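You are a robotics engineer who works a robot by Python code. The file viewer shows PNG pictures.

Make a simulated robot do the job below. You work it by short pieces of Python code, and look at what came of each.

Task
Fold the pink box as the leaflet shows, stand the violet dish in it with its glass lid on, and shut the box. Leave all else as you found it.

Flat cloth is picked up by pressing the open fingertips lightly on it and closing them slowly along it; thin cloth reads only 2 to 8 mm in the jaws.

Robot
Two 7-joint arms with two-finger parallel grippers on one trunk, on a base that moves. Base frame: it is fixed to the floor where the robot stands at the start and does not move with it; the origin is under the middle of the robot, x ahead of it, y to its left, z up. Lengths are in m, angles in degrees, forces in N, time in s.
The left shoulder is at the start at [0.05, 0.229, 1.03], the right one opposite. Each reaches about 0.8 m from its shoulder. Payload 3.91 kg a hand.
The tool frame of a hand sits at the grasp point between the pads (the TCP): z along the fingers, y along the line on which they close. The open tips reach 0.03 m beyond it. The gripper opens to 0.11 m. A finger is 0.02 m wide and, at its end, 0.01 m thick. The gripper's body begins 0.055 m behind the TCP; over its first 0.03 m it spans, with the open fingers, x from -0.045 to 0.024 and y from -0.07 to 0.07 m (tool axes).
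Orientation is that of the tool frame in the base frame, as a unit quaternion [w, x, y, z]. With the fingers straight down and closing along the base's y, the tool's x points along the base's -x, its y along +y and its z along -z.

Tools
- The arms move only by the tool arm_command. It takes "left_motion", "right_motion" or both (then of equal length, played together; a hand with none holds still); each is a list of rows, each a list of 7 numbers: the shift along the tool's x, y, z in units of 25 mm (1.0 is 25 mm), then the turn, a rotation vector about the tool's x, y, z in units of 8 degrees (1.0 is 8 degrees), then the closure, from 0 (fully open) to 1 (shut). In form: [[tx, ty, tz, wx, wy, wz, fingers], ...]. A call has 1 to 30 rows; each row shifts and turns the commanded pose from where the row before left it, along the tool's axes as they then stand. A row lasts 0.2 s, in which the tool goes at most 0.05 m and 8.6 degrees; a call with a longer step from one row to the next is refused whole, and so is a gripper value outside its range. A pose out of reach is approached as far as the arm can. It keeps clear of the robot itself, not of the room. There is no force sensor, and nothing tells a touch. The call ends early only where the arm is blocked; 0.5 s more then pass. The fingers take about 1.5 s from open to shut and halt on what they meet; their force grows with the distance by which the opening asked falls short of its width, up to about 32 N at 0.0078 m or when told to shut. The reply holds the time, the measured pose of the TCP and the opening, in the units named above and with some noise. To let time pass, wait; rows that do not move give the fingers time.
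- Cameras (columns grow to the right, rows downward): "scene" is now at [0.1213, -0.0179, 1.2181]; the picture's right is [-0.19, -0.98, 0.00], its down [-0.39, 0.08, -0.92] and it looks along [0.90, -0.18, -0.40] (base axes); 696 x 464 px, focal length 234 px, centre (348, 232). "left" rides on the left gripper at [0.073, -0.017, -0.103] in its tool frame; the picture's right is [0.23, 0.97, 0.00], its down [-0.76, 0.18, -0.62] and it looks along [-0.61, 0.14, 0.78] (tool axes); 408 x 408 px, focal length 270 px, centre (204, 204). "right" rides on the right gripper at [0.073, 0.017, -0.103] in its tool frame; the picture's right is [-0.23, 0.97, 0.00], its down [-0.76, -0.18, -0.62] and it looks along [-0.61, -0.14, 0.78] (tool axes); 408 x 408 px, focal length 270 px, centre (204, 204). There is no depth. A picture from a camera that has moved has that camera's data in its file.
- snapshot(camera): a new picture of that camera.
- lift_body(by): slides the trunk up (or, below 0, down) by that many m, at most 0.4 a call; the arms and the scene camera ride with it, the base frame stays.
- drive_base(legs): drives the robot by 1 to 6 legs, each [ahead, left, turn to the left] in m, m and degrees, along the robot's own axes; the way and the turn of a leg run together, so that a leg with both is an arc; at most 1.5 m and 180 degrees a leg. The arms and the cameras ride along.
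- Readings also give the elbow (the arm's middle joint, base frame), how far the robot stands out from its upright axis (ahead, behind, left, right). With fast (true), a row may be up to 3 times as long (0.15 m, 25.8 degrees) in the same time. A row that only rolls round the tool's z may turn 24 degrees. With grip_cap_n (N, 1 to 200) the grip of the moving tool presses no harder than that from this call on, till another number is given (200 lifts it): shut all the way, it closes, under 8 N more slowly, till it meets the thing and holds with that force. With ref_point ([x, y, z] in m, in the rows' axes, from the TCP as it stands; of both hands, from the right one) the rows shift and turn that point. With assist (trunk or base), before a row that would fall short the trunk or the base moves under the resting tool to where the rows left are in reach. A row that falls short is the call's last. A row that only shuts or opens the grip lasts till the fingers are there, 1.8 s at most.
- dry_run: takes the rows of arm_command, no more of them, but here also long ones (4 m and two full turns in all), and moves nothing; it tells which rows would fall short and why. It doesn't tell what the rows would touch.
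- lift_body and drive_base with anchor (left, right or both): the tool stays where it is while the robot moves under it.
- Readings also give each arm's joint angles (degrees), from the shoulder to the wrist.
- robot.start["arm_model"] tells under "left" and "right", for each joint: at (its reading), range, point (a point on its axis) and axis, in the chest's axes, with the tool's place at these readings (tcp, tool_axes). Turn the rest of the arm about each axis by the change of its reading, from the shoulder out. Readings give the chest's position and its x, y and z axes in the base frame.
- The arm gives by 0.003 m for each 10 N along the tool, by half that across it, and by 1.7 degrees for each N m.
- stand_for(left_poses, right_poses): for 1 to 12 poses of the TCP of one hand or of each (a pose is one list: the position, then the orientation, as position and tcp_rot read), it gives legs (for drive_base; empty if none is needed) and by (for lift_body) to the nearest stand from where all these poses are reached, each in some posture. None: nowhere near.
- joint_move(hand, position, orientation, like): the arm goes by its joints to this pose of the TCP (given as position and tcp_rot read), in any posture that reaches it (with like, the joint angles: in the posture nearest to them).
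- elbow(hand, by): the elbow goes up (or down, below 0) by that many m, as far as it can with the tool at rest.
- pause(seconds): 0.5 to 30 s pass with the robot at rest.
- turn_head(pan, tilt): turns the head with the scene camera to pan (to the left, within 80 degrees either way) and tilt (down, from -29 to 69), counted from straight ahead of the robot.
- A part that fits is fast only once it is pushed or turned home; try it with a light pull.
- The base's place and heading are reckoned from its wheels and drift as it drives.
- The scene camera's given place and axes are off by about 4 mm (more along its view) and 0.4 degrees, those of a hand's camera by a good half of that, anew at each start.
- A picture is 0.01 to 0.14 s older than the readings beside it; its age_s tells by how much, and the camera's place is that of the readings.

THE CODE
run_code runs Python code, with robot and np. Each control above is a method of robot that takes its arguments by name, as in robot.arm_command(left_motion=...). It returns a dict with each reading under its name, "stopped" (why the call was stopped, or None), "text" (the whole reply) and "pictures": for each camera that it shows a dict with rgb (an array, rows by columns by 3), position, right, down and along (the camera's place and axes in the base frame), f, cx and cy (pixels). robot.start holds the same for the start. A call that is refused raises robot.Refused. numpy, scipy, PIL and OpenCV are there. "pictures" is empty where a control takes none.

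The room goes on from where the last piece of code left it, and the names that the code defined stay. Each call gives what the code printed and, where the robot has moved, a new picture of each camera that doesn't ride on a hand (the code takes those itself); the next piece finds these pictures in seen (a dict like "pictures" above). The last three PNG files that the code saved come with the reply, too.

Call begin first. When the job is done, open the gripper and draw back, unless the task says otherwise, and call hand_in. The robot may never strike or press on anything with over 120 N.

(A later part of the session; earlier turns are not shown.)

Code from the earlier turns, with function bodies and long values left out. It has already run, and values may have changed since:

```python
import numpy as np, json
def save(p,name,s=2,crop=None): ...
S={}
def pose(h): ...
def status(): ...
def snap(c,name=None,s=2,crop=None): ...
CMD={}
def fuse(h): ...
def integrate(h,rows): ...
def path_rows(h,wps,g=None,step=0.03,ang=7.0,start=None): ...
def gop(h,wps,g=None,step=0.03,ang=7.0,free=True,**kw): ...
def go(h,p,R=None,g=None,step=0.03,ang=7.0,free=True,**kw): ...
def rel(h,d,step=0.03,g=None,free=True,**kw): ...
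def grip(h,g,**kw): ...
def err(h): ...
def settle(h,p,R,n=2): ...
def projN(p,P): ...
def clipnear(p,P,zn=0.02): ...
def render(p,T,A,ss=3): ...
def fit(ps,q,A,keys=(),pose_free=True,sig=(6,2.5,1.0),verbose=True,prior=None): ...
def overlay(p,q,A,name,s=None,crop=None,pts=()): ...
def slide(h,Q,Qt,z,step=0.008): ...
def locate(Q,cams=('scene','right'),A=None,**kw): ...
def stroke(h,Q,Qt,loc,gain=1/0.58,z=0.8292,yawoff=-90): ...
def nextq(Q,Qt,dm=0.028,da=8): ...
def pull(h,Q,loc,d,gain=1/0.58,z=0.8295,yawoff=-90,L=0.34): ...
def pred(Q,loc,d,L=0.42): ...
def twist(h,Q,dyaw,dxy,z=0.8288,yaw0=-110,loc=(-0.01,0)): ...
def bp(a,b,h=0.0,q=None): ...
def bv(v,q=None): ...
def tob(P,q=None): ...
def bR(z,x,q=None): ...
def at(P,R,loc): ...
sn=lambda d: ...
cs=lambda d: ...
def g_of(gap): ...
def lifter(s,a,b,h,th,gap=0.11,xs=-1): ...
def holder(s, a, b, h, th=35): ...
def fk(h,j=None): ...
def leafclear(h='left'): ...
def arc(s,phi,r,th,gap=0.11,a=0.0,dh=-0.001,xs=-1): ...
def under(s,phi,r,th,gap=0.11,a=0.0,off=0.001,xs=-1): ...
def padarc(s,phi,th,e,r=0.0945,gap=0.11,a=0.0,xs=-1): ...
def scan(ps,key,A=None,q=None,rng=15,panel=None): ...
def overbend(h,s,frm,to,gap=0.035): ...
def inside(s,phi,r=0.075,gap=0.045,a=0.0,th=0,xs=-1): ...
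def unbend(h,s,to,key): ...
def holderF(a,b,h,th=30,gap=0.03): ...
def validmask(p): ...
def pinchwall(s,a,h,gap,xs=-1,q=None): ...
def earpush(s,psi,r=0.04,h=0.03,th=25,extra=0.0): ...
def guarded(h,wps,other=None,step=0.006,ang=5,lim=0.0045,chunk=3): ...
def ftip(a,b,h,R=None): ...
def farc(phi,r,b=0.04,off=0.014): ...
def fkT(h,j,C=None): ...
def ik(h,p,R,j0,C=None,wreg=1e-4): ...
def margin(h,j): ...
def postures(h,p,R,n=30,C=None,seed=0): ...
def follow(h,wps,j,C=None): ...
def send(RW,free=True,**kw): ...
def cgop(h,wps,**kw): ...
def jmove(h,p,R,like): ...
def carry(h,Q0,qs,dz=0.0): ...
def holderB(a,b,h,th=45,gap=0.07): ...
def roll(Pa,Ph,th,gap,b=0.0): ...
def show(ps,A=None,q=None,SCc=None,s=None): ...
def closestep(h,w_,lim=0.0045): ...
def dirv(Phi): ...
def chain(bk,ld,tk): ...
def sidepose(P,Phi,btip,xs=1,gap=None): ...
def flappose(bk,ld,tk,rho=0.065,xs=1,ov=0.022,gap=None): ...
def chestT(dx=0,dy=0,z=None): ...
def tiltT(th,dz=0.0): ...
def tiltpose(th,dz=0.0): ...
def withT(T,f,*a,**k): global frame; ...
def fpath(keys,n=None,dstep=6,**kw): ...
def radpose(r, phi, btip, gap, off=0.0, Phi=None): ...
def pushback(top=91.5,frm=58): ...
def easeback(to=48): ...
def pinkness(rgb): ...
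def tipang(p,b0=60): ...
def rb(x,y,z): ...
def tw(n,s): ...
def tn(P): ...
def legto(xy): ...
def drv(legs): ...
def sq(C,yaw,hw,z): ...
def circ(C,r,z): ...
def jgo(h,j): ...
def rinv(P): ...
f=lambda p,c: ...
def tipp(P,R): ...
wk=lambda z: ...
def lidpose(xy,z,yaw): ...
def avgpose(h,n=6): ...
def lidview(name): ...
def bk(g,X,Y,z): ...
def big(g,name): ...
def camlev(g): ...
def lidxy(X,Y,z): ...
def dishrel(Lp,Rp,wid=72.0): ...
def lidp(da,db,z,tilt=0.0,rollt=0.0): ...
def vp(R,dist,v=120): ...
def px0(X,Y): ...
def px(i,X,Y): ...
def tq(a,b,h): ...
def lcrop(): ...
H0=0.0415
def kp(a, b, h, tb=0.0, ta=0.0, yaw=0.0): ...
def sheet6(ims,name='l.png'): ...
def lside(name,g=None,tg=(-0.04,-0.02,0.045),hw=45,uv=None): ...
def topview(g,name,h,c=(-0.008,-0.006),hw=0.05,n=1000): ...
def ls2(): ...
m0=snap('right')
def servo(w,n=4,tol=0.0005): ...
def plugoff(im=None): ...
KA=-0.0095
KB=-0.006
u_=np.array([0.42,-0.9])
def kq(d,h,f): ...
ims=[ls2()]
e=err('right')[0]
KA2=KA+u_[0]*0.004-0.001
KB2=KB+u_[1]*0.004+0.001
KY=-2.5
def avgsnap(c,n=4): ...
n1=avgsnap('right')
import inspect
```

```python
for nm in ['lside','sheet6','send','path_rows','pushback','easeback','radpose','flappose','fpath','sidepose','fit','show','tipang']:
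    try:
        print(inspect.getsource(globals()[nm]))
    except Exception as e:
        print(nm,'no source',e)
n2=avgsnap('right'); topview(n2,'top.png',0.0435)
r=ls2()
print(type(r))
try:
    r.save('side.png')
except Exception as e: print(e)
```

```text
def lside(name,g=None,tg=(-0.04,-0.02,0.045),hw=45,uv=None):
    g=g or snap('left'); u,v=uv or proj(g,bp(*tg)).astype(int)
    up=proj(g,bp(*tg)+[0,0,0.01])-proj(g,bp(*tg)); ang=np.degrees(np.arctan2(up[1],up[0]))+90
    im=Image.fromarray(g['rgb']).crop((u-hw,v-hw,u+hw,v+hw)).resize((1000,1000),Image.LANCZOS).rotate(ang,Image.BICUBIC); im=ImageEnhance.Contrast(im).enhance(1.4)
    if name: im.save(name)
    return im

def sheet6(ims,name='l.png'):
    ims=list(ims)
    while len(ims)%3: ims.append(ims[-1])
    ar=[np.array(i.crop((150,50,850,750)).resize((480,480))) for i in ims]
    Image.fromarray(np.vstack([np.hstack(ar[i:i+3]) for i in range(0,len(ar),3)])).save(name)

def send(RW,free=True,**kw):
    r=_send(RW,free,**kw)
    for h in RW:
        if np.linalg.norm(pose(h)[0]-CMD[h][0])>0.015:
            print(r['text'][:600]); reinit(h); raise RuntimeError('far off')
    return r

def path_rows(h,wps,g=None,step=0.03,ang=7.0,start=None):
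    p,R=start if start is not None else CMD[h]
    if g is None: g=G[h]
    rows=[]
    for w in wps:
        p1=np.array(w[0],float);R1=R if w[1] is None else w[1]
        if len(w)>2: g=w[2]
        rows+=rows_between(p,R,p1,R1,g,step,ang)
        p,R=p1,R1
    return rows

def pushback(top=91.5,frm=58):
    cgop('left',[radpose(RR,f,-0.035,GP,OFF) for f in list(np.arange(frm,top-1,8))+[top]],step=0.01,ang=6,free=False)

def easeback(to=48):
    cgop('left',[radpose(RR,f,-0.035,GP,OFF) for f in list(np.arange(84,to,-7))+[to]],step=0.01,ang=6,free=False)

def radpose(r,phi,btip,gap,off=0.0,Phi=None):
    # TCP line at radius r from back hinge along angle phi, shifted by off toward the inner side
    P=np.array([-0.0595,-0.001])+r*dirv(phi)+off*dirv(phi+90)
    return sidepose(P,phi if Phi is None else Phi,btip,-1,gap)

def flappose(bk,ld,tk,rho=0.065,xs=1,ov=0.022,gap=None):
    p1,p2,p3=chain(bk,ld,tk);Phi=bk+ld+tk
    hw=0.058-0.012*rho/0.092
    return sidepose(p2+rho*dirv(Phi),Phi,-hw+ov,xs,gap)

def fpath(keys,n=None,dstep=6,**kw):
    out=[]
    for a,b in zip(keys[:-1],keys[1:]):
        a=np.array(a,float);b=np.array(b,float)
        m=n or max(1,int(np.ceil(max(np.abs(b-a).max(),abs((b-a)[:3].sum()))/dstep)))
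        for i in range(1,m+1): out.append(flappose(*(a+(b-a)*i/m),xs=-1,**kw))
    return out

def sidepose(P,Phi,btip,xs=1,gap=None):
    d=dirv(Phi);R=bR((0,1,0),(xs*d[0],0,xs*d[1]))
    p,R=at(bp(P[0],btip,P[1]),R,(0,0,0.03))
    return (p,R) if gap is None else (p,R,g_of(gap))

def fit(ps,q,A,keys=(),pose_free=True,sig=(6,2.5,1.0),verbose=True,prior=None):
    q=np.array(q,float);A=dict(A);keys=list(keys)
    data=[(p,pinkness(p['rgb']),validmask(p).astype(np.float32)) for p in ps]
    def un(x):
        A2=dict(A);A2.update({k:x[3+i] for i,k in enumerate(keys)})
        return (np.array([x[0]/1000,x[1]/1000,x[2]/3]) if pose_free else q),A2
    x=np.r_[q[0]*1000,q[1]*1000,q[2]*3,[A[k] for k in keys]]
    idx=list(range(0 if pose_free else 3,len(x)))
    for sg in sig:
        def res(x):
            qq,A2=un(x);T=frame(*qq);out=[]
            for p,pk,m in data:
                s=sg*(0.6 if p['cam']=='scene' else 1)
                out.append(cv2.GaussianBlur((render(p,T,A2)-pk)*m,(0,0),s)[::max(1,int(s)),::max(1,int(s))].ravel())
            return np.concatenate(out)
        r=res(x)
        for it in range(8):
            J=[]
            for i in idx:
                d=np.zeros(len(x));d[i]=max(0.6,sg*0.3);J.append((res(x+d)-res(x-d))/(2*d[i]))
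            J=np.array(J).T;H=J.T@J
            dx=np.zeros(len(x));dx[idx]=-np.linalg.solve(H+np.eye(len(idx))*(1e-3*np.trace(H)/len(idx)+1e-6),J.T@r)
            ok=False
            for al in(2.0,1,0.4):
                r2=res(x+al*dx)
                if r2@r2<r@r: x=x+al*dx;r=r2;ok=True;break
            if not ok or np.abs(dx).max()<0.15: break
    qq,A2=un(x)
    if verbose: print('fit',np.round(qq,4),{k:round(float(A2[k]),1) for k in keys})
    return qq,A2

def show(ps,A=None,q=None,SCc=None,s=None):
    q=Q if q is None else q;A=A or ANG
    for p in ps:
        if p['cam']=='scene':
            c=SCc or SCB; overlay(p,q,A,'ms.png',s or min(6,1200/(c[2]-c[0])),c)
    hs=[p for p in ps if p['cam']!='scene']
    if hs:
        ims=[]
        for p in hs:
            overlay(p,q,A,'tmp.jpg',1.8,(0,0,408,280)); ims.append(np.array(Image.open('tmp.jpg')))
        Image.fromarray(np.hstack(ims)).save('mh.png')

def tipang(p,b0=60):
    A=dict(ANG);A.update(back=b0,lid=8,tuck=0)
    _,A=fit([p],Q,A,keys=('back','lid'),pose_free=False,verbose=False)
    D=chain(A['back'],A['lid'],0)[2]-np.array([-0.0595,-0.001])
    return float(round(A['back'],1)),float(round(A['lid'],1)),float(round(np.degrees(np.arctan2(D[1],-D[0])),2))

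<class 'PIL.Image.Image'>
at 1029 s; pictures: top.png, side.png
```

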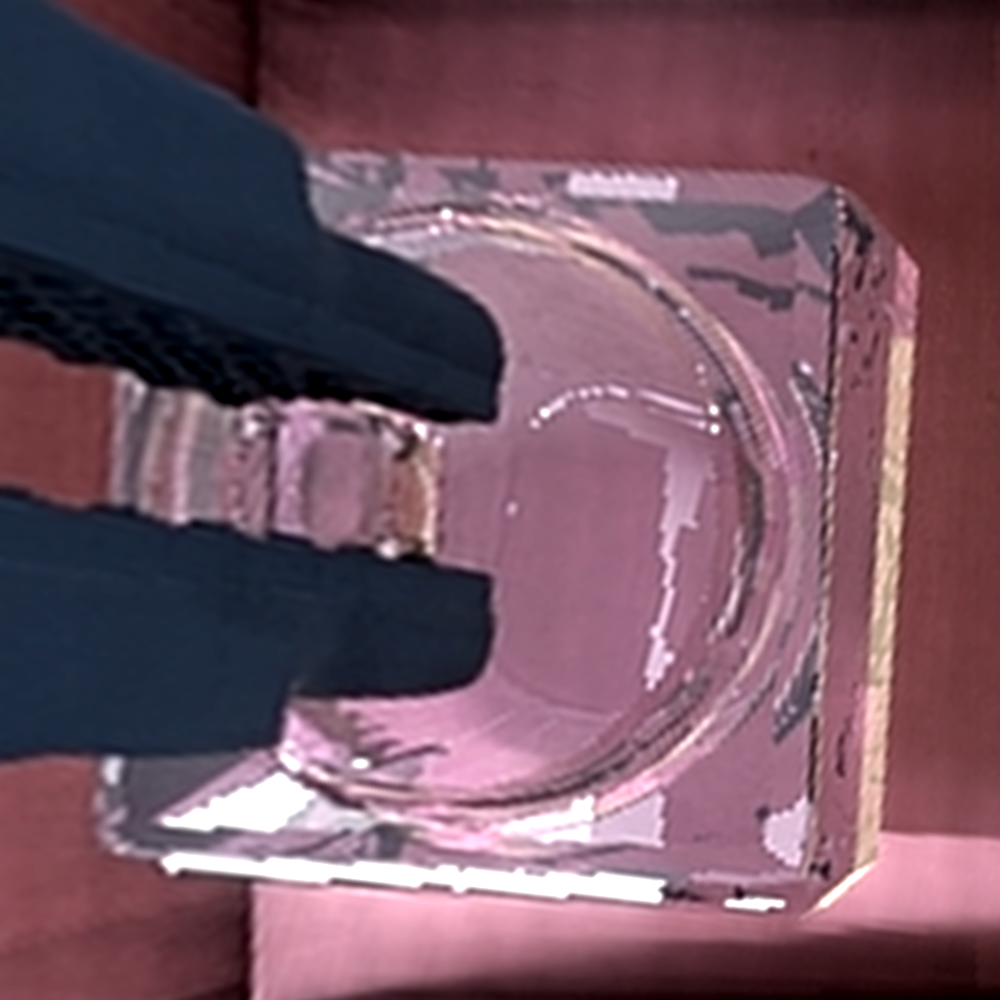

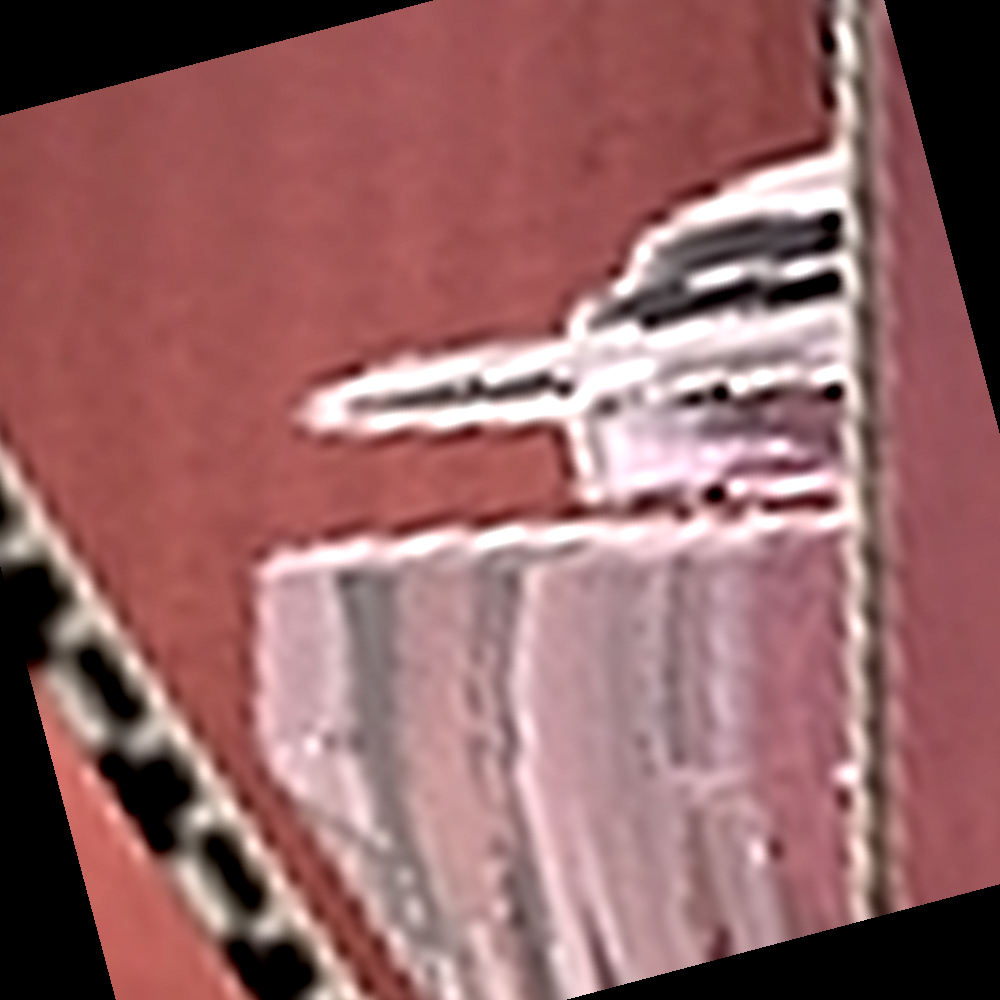

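```python
i0=ls2()
grip('right',g_of(0.016))
i1=ls2()
grip('right',g_of(0.03))
i2=ls2()
sheet6([i0,i1,i2],'l.png')
n3=avgsnap('right'); topview(n3,'top.png',0.0435)
i2.save('side.png')
```

```text
at 1030 s; pictures: scene, l.png, top.png, side.png
```

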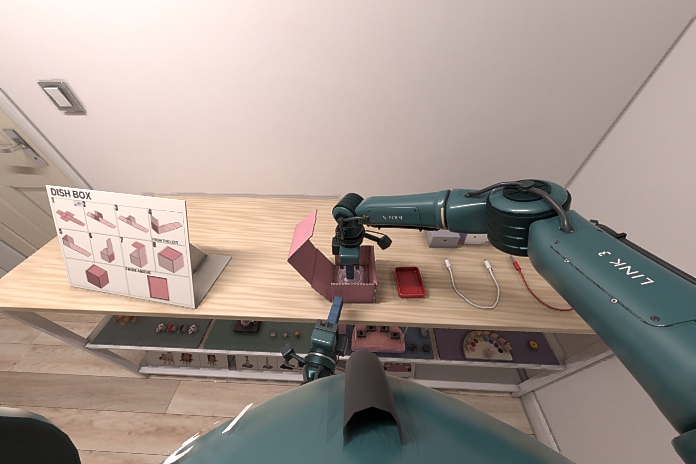

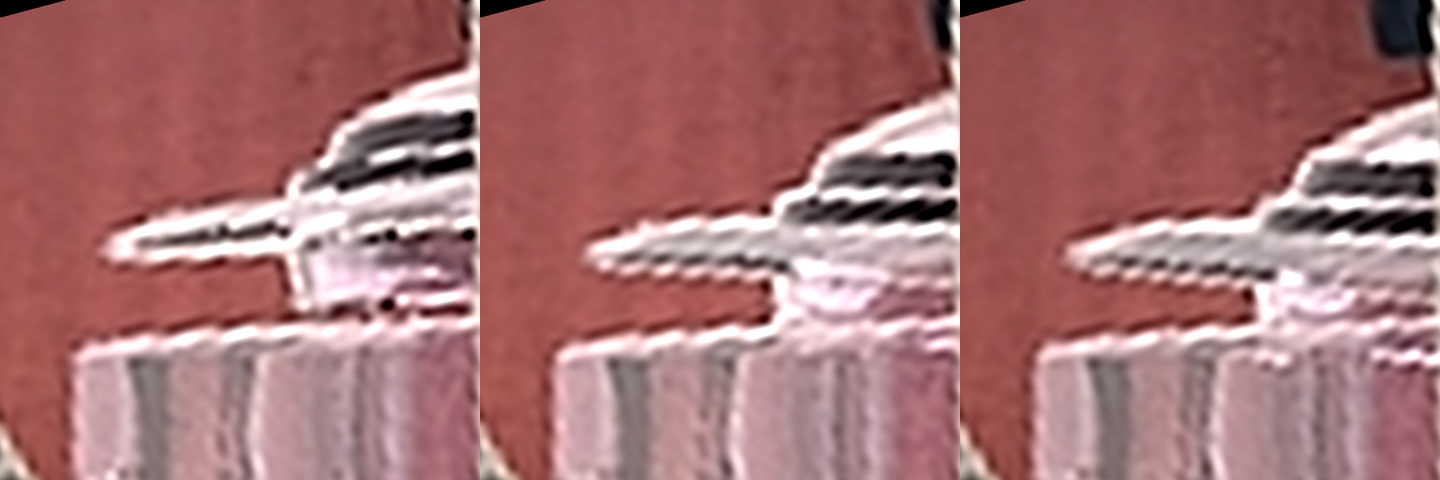

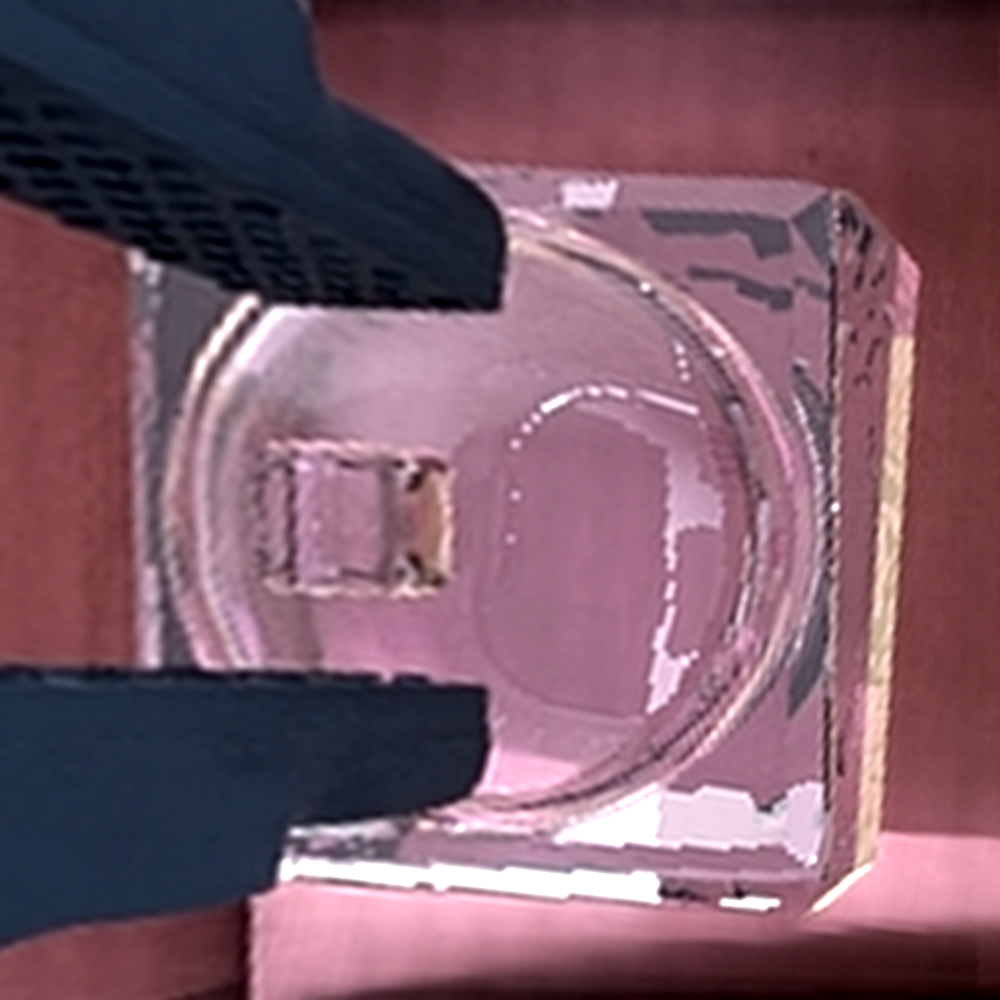

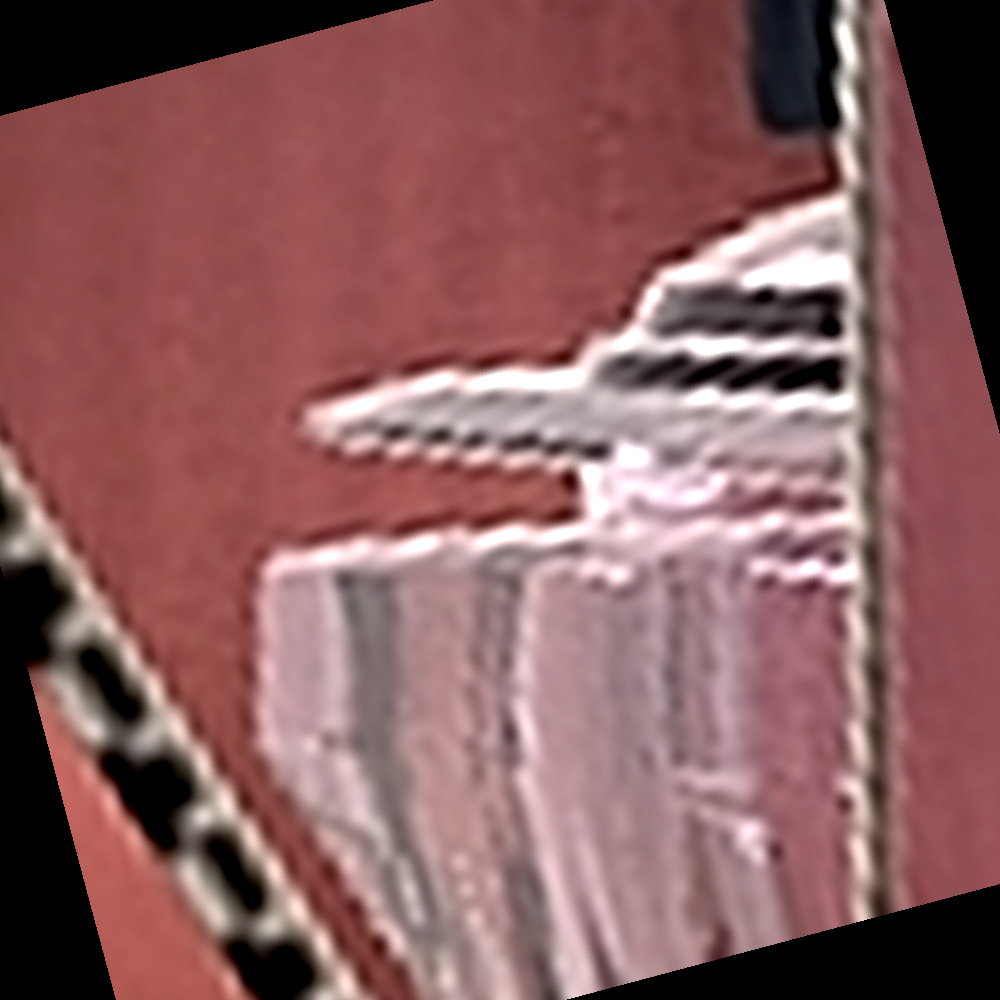

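```python
w=kp(KA2,KB2-0.0004,H0-0.002,5.5,0,KY)
gop('right',[w],step=0.002,ang=2,free=False)
print(np.round((pose('right')[0]-w[0])*1000,1))
n4=avgsnap('right'); topview(n4,'top.png',0.0435)
i3=ls2(); i3.save('side.png')
```

```text
[-1.  -0.7  0.6]
at 1031 s; pictures: scene, top.png, side.png
```

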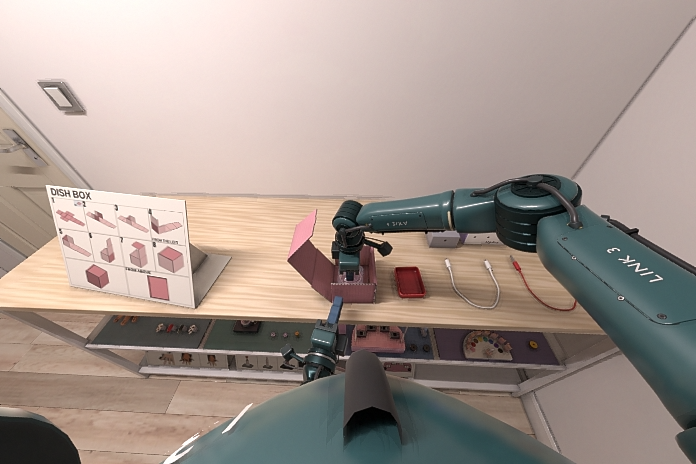

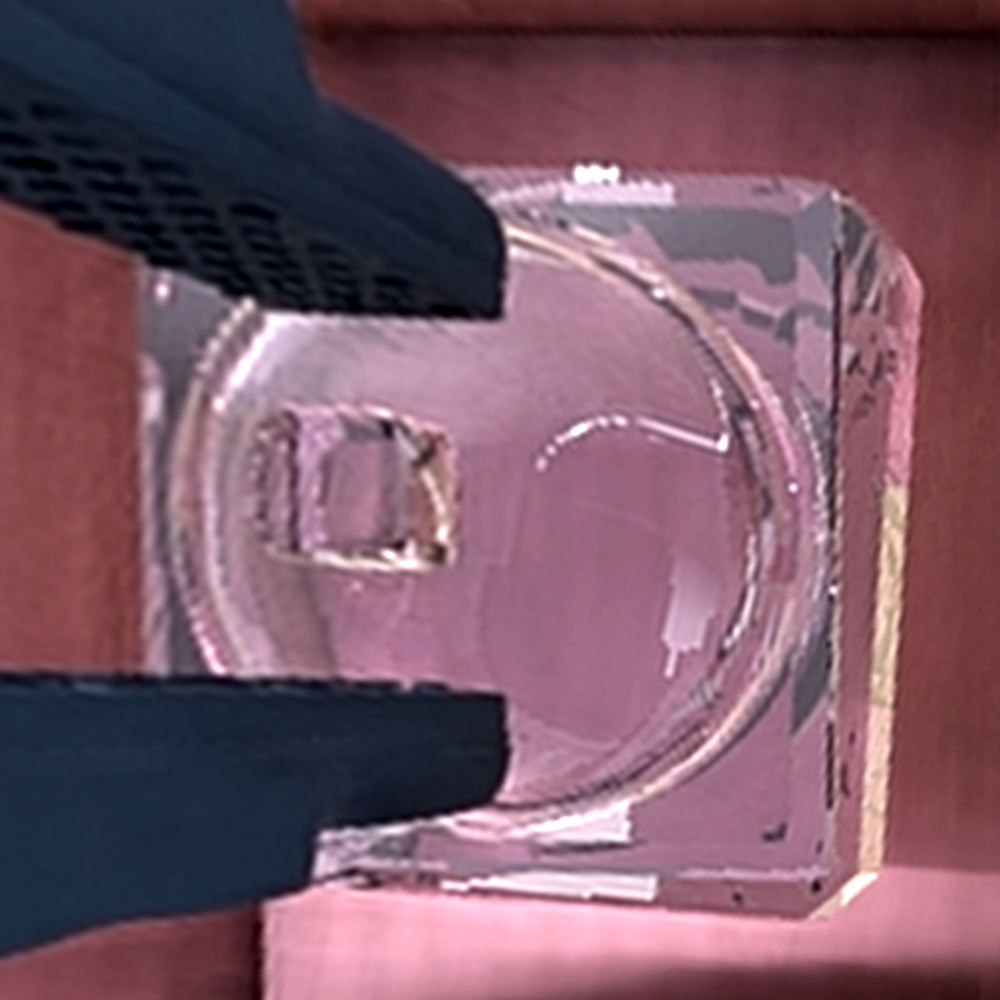

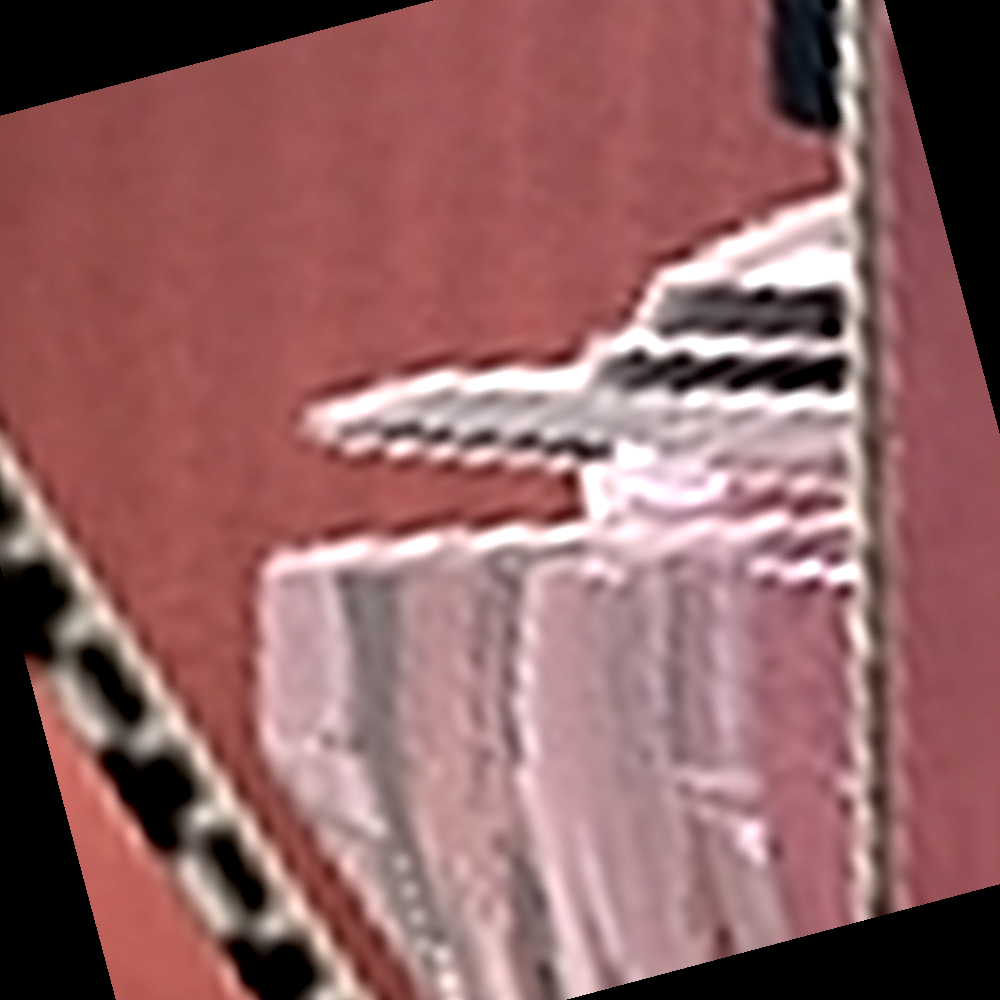

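```python
grip('right',1.0,grip_cap_n=20)
j0=ls2()
w=kp(KA2,KB2-0.0018,H0-0.0004,2.5,0,KY)
gop('right',[w],step=0.002,ang=1.5,free=False)
print(np.round((pose('right')[0]-w[0])*1000,1),S['right_finger_gap'])
j1=ls2()
sheet6([i3,j0,j1],'l.png')
n5=avgsnap('right'); topview(n5,'top.png',0.0435)
j1.save('side.png')
```

```text
[-1.1 -0.6 -0.4] 0.0112
at 1033 s; pictures: scene, l.png, top.png, side.png
```

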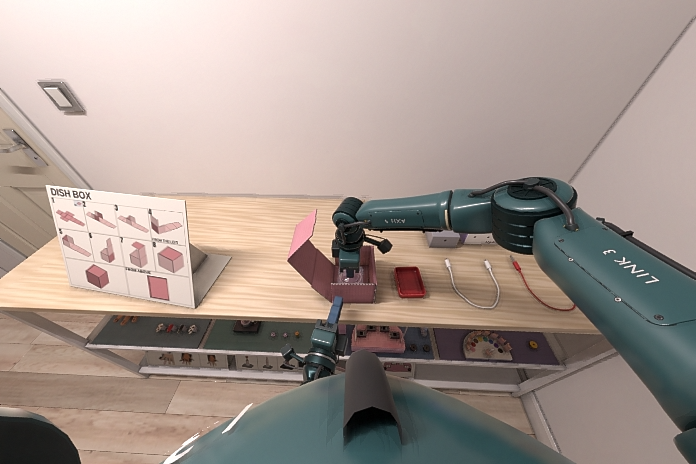

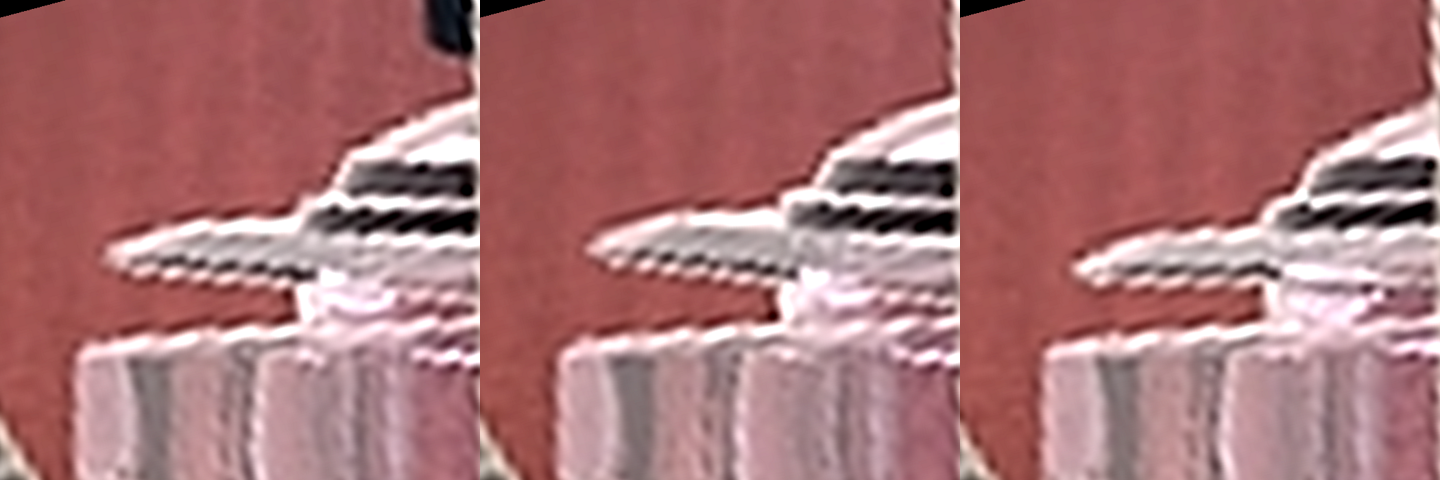

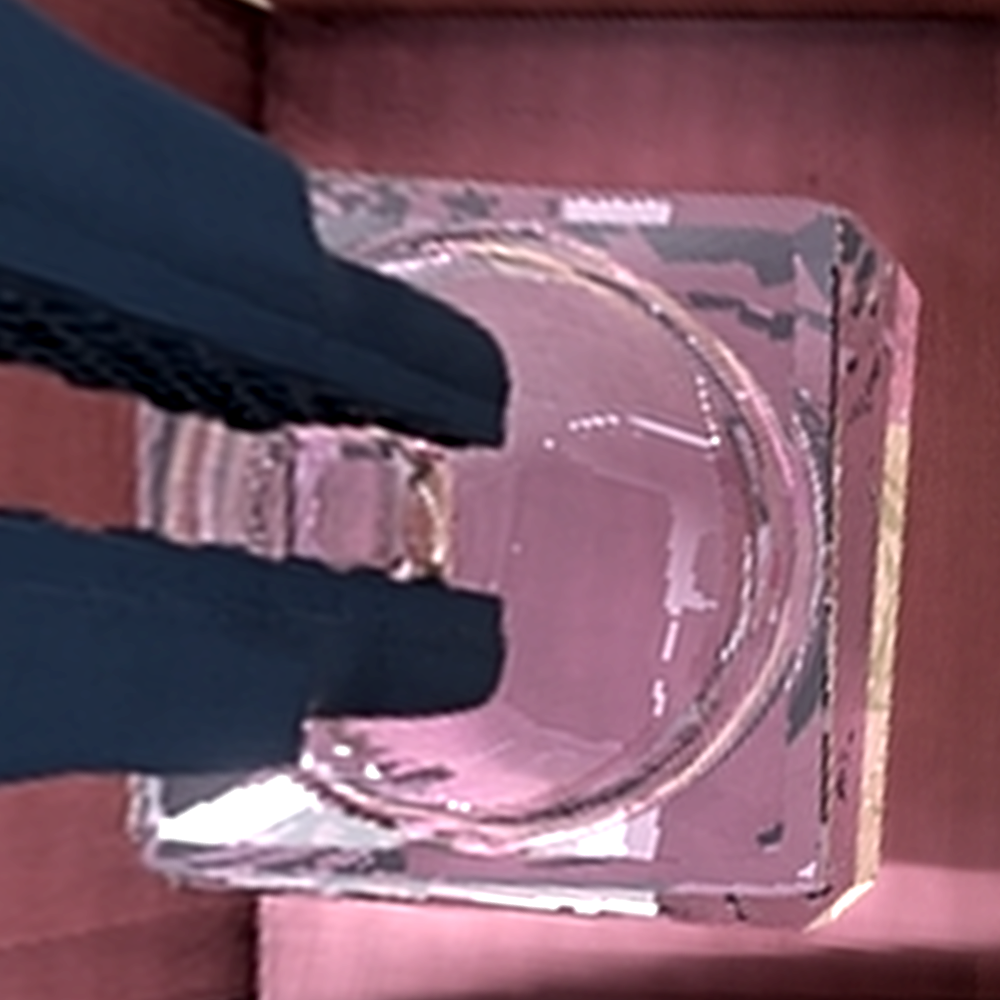

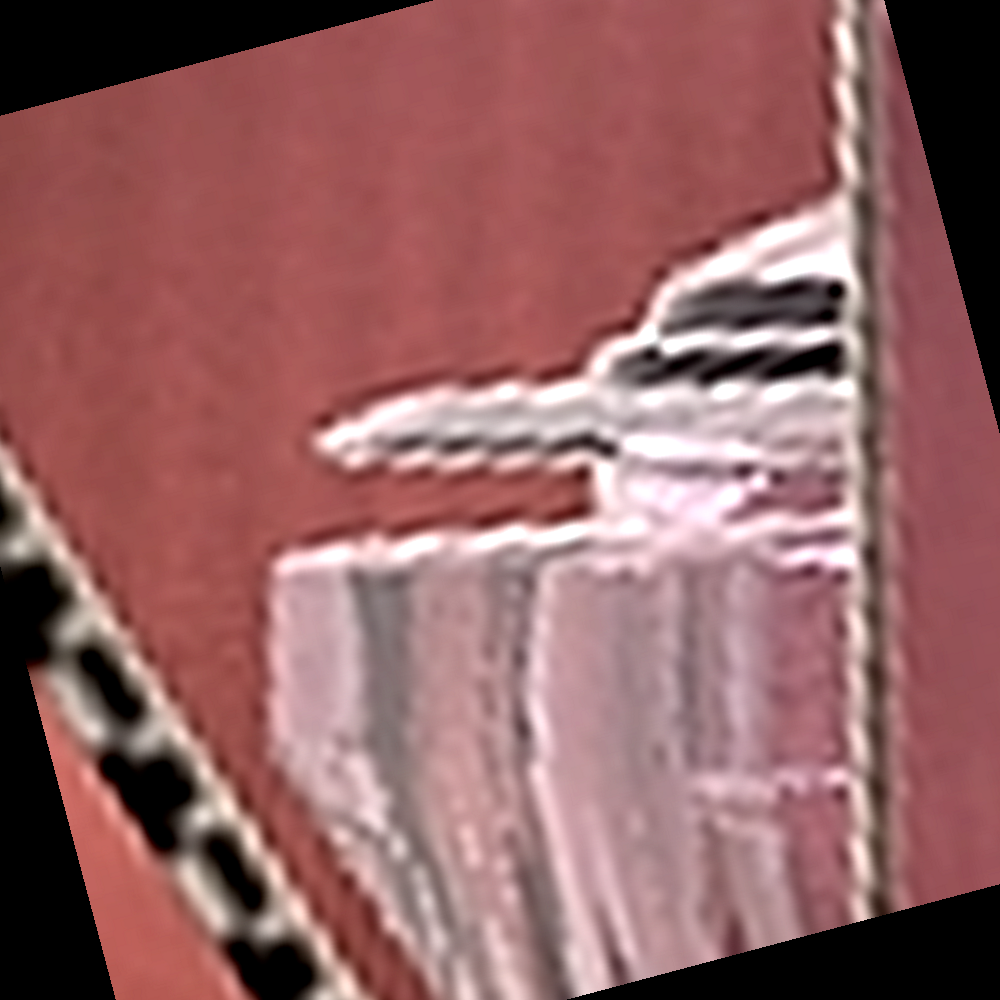

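```python
w=kp(KA2,KB2-0.0018,H0+0.0003,2.5,0,KY); w2=kp(KA2,KB2-0.0028,H0+0.0003,2.5,0,KY)
gop('right',[w,w,w2],step=0.002,ang=1.5,free=False)
print(np.round((pose('right')[0]-w2[0])*1000,1),S['right_finger_gap'])
j2=ls2()
sheet6([j0,j1,j2],'l.png')
n6=avgsnap('right'); topview(n6,'top.png',0.0435)
j2.save('side.png')
```

```text
[ 0.3 -0.7 -0.4] 0.0112
at 1034 s; pictures: scene, l.png, top.png, side.png
```

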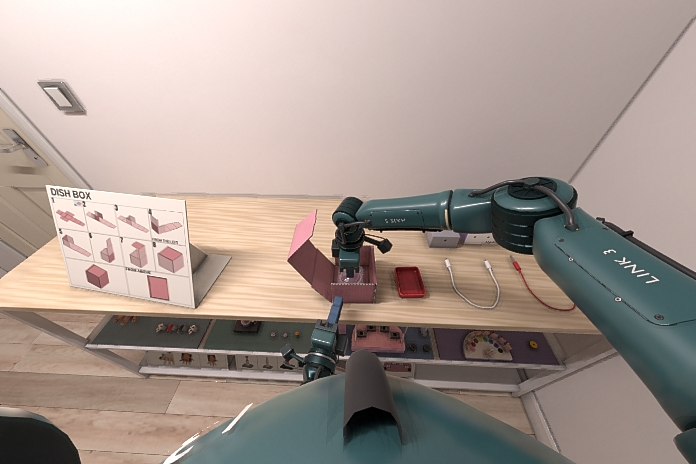

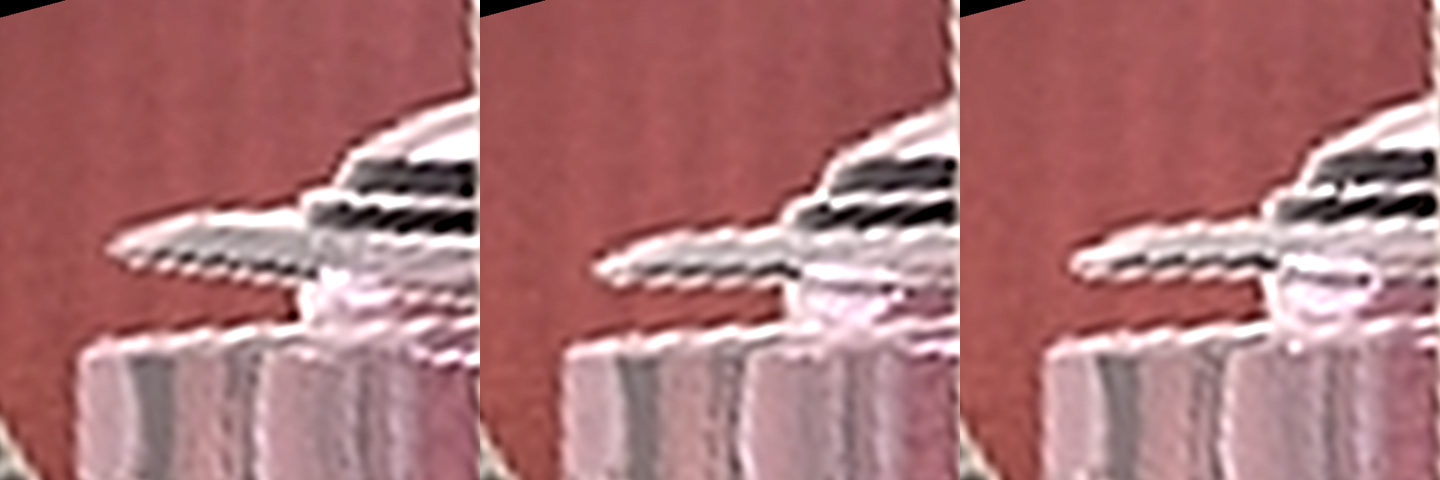

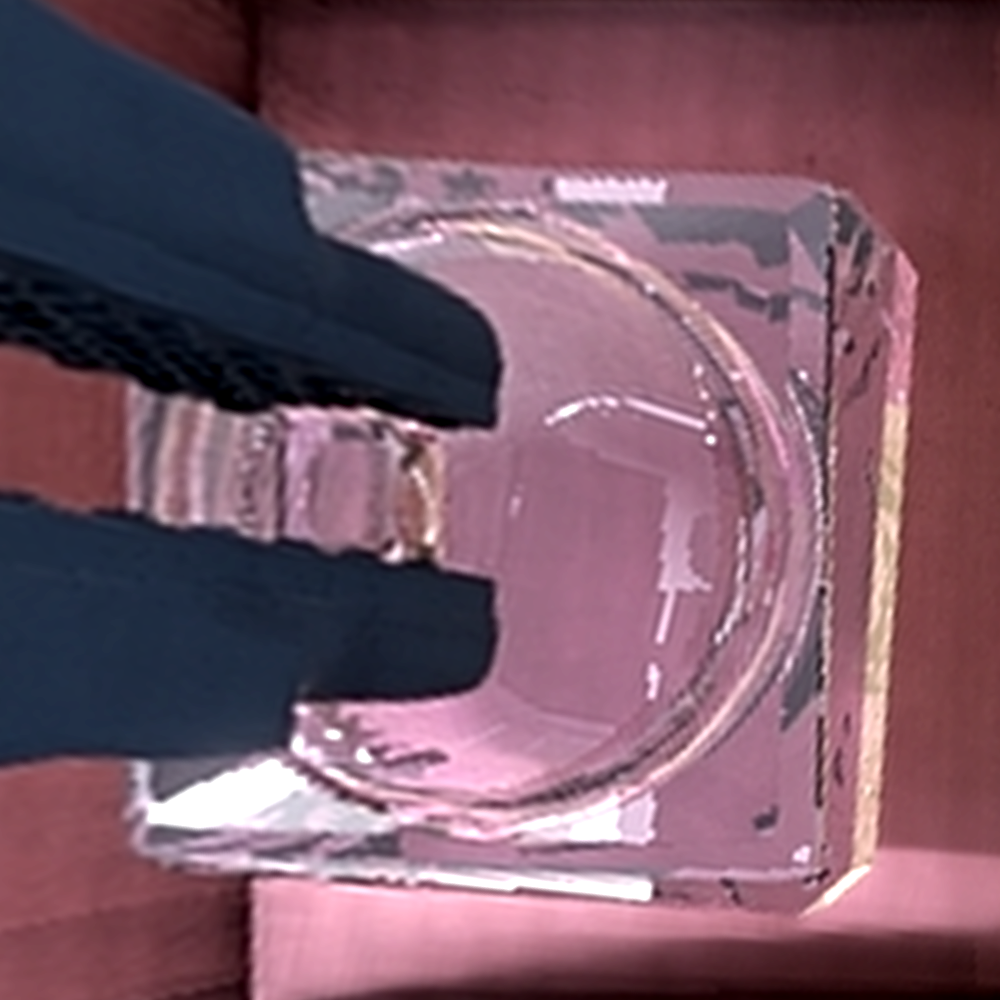

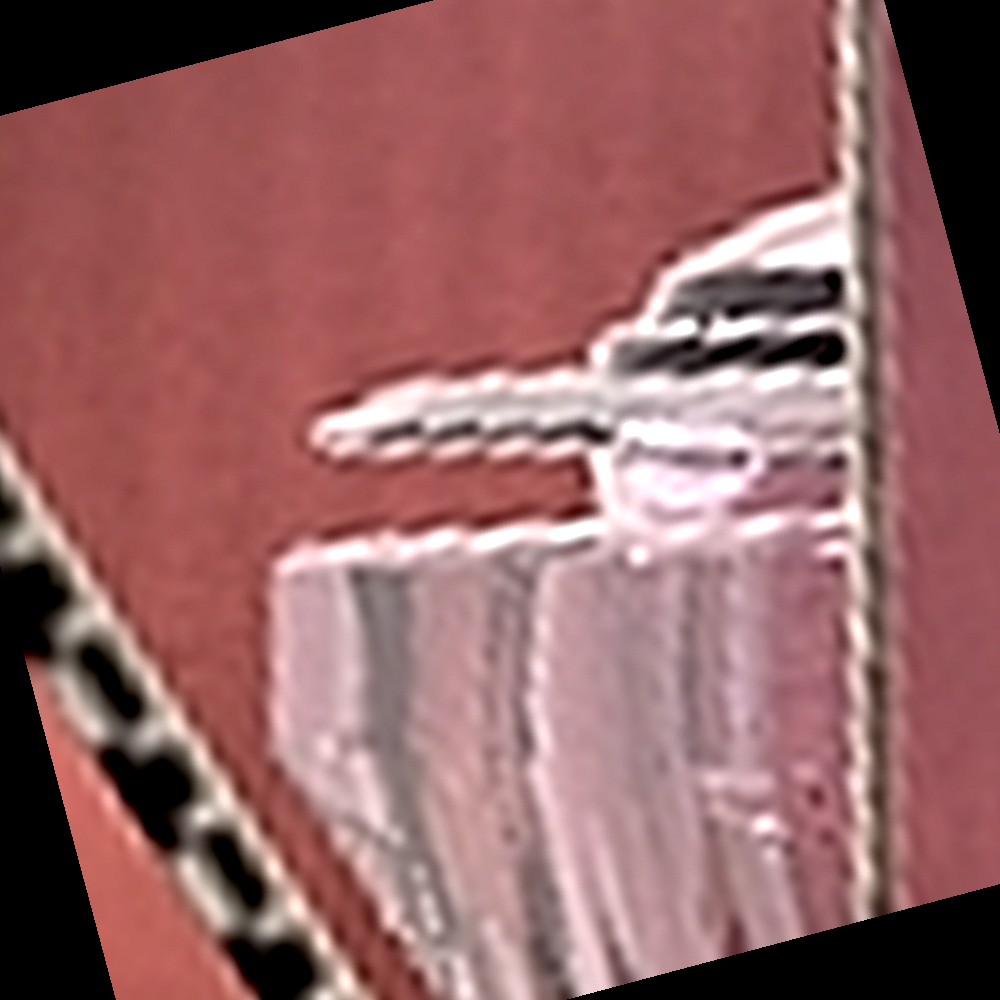

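```python
w2=kp(KA2,KB2-0.0040,H0+0.0003,2.5,0,KY)
gop('right',[w2],step=0.002,ang=1.5,free=False)
print(np.round((pose('right')[0]-w2[0])*1000,1),S['right_finger_gap'])
j3=ls2()
sheet6([j1,j2,j3],'l.png')
n7=avgsnap('right'); topview(n7,'top.png',0.0435)
j3.save('side.png')
```

```text
[ 0.  -1.1 -0.7] 0.0112
at 1035 s; pictures: scene, l.png, top.png, side.png
```

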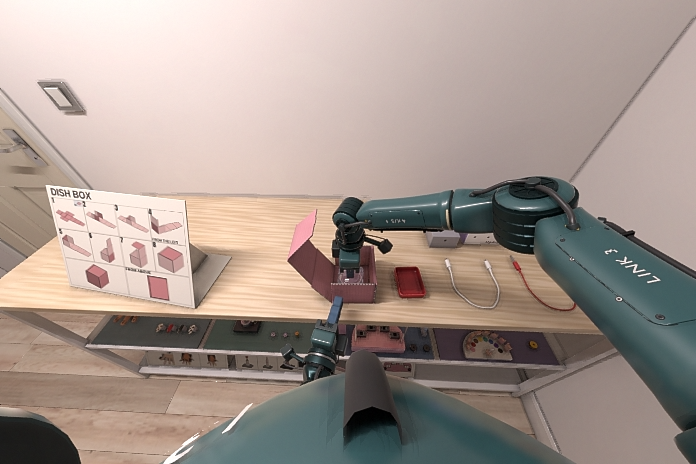

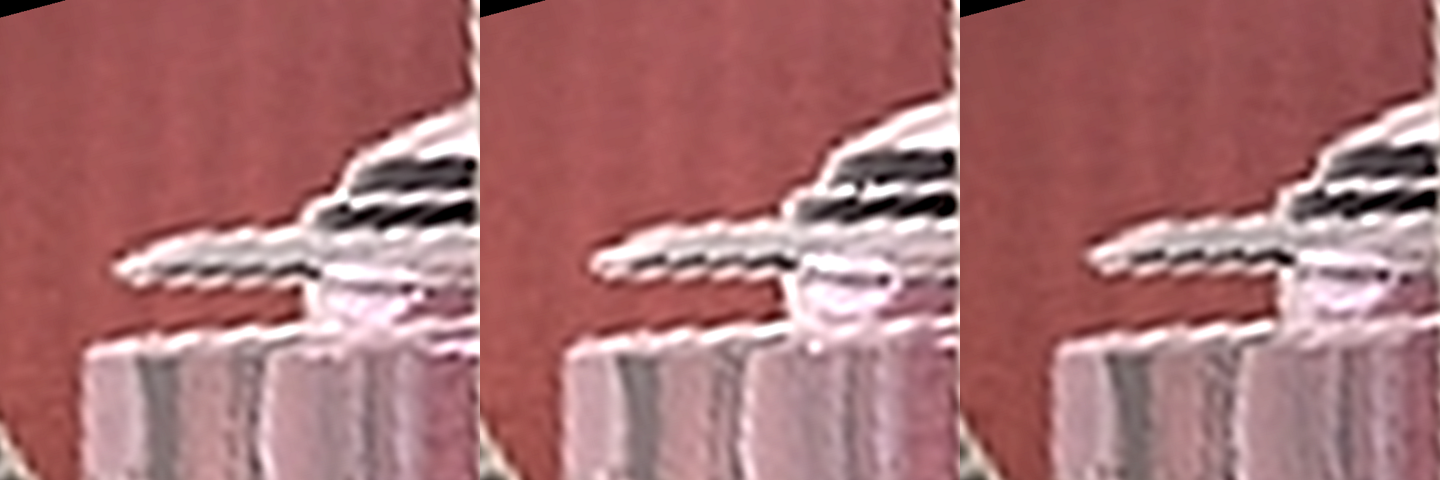

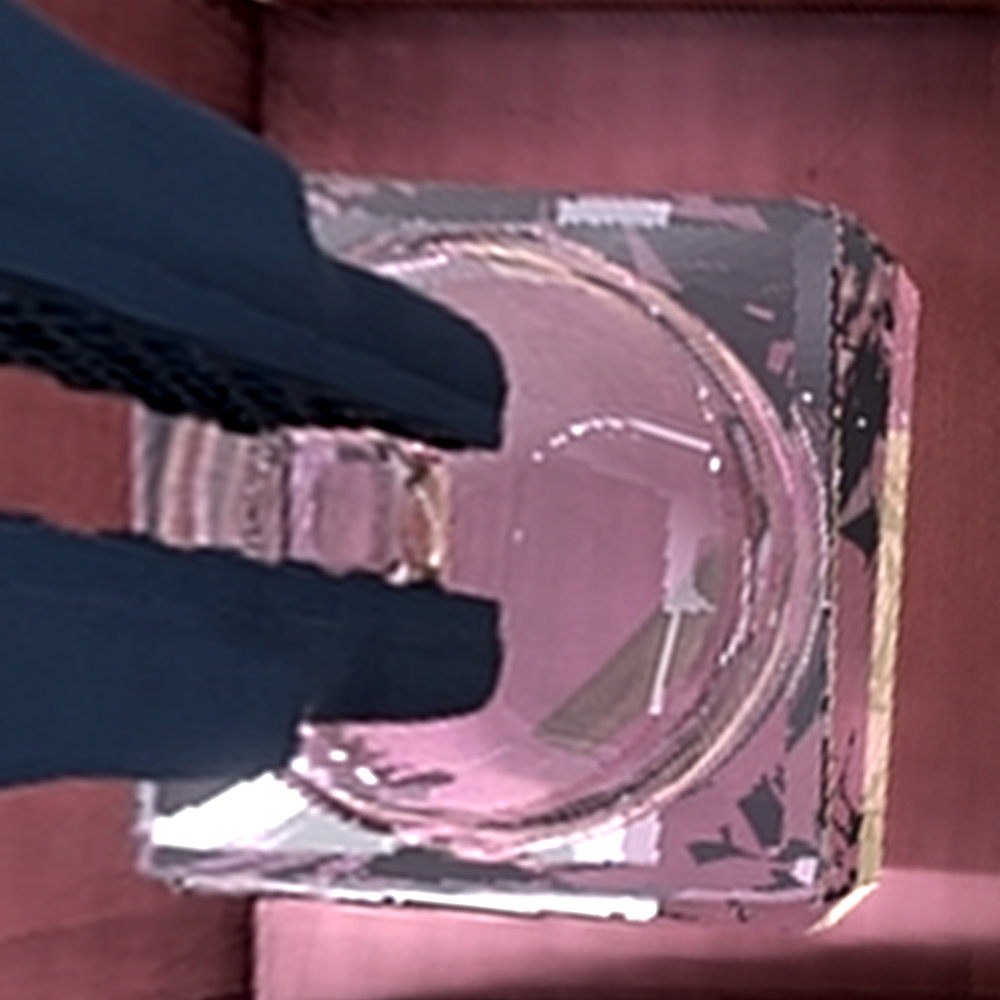

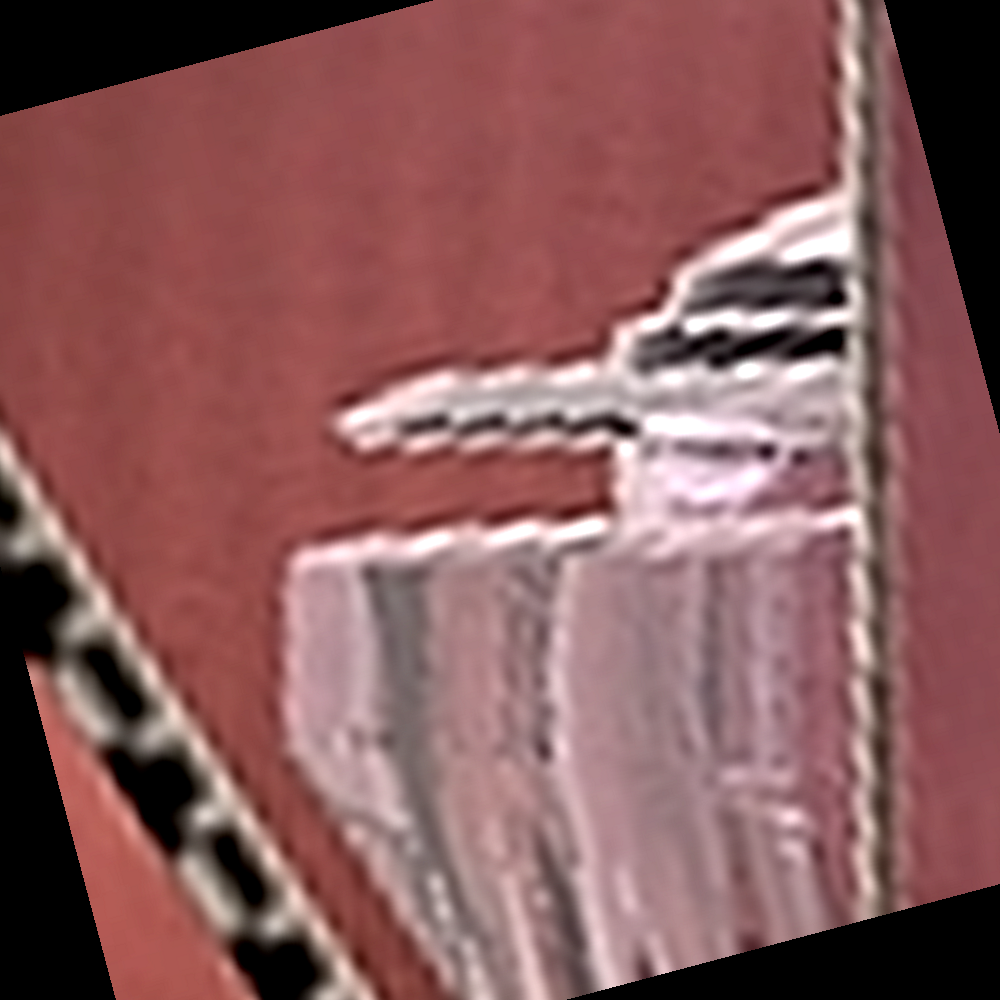

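```python
grip('right',g_of(0.016))
k1=ls2()
grip('right',g_of(0.03))
k2=ls2()
sheet6([j3,k1,k2],'l.png')
n8=avgsnap('right'); topview(n8,'top.png',0.0435)
k2.save('side.png')
```

```text
at 1036 s; pictures: scene, l.png, top.png, side.png
```

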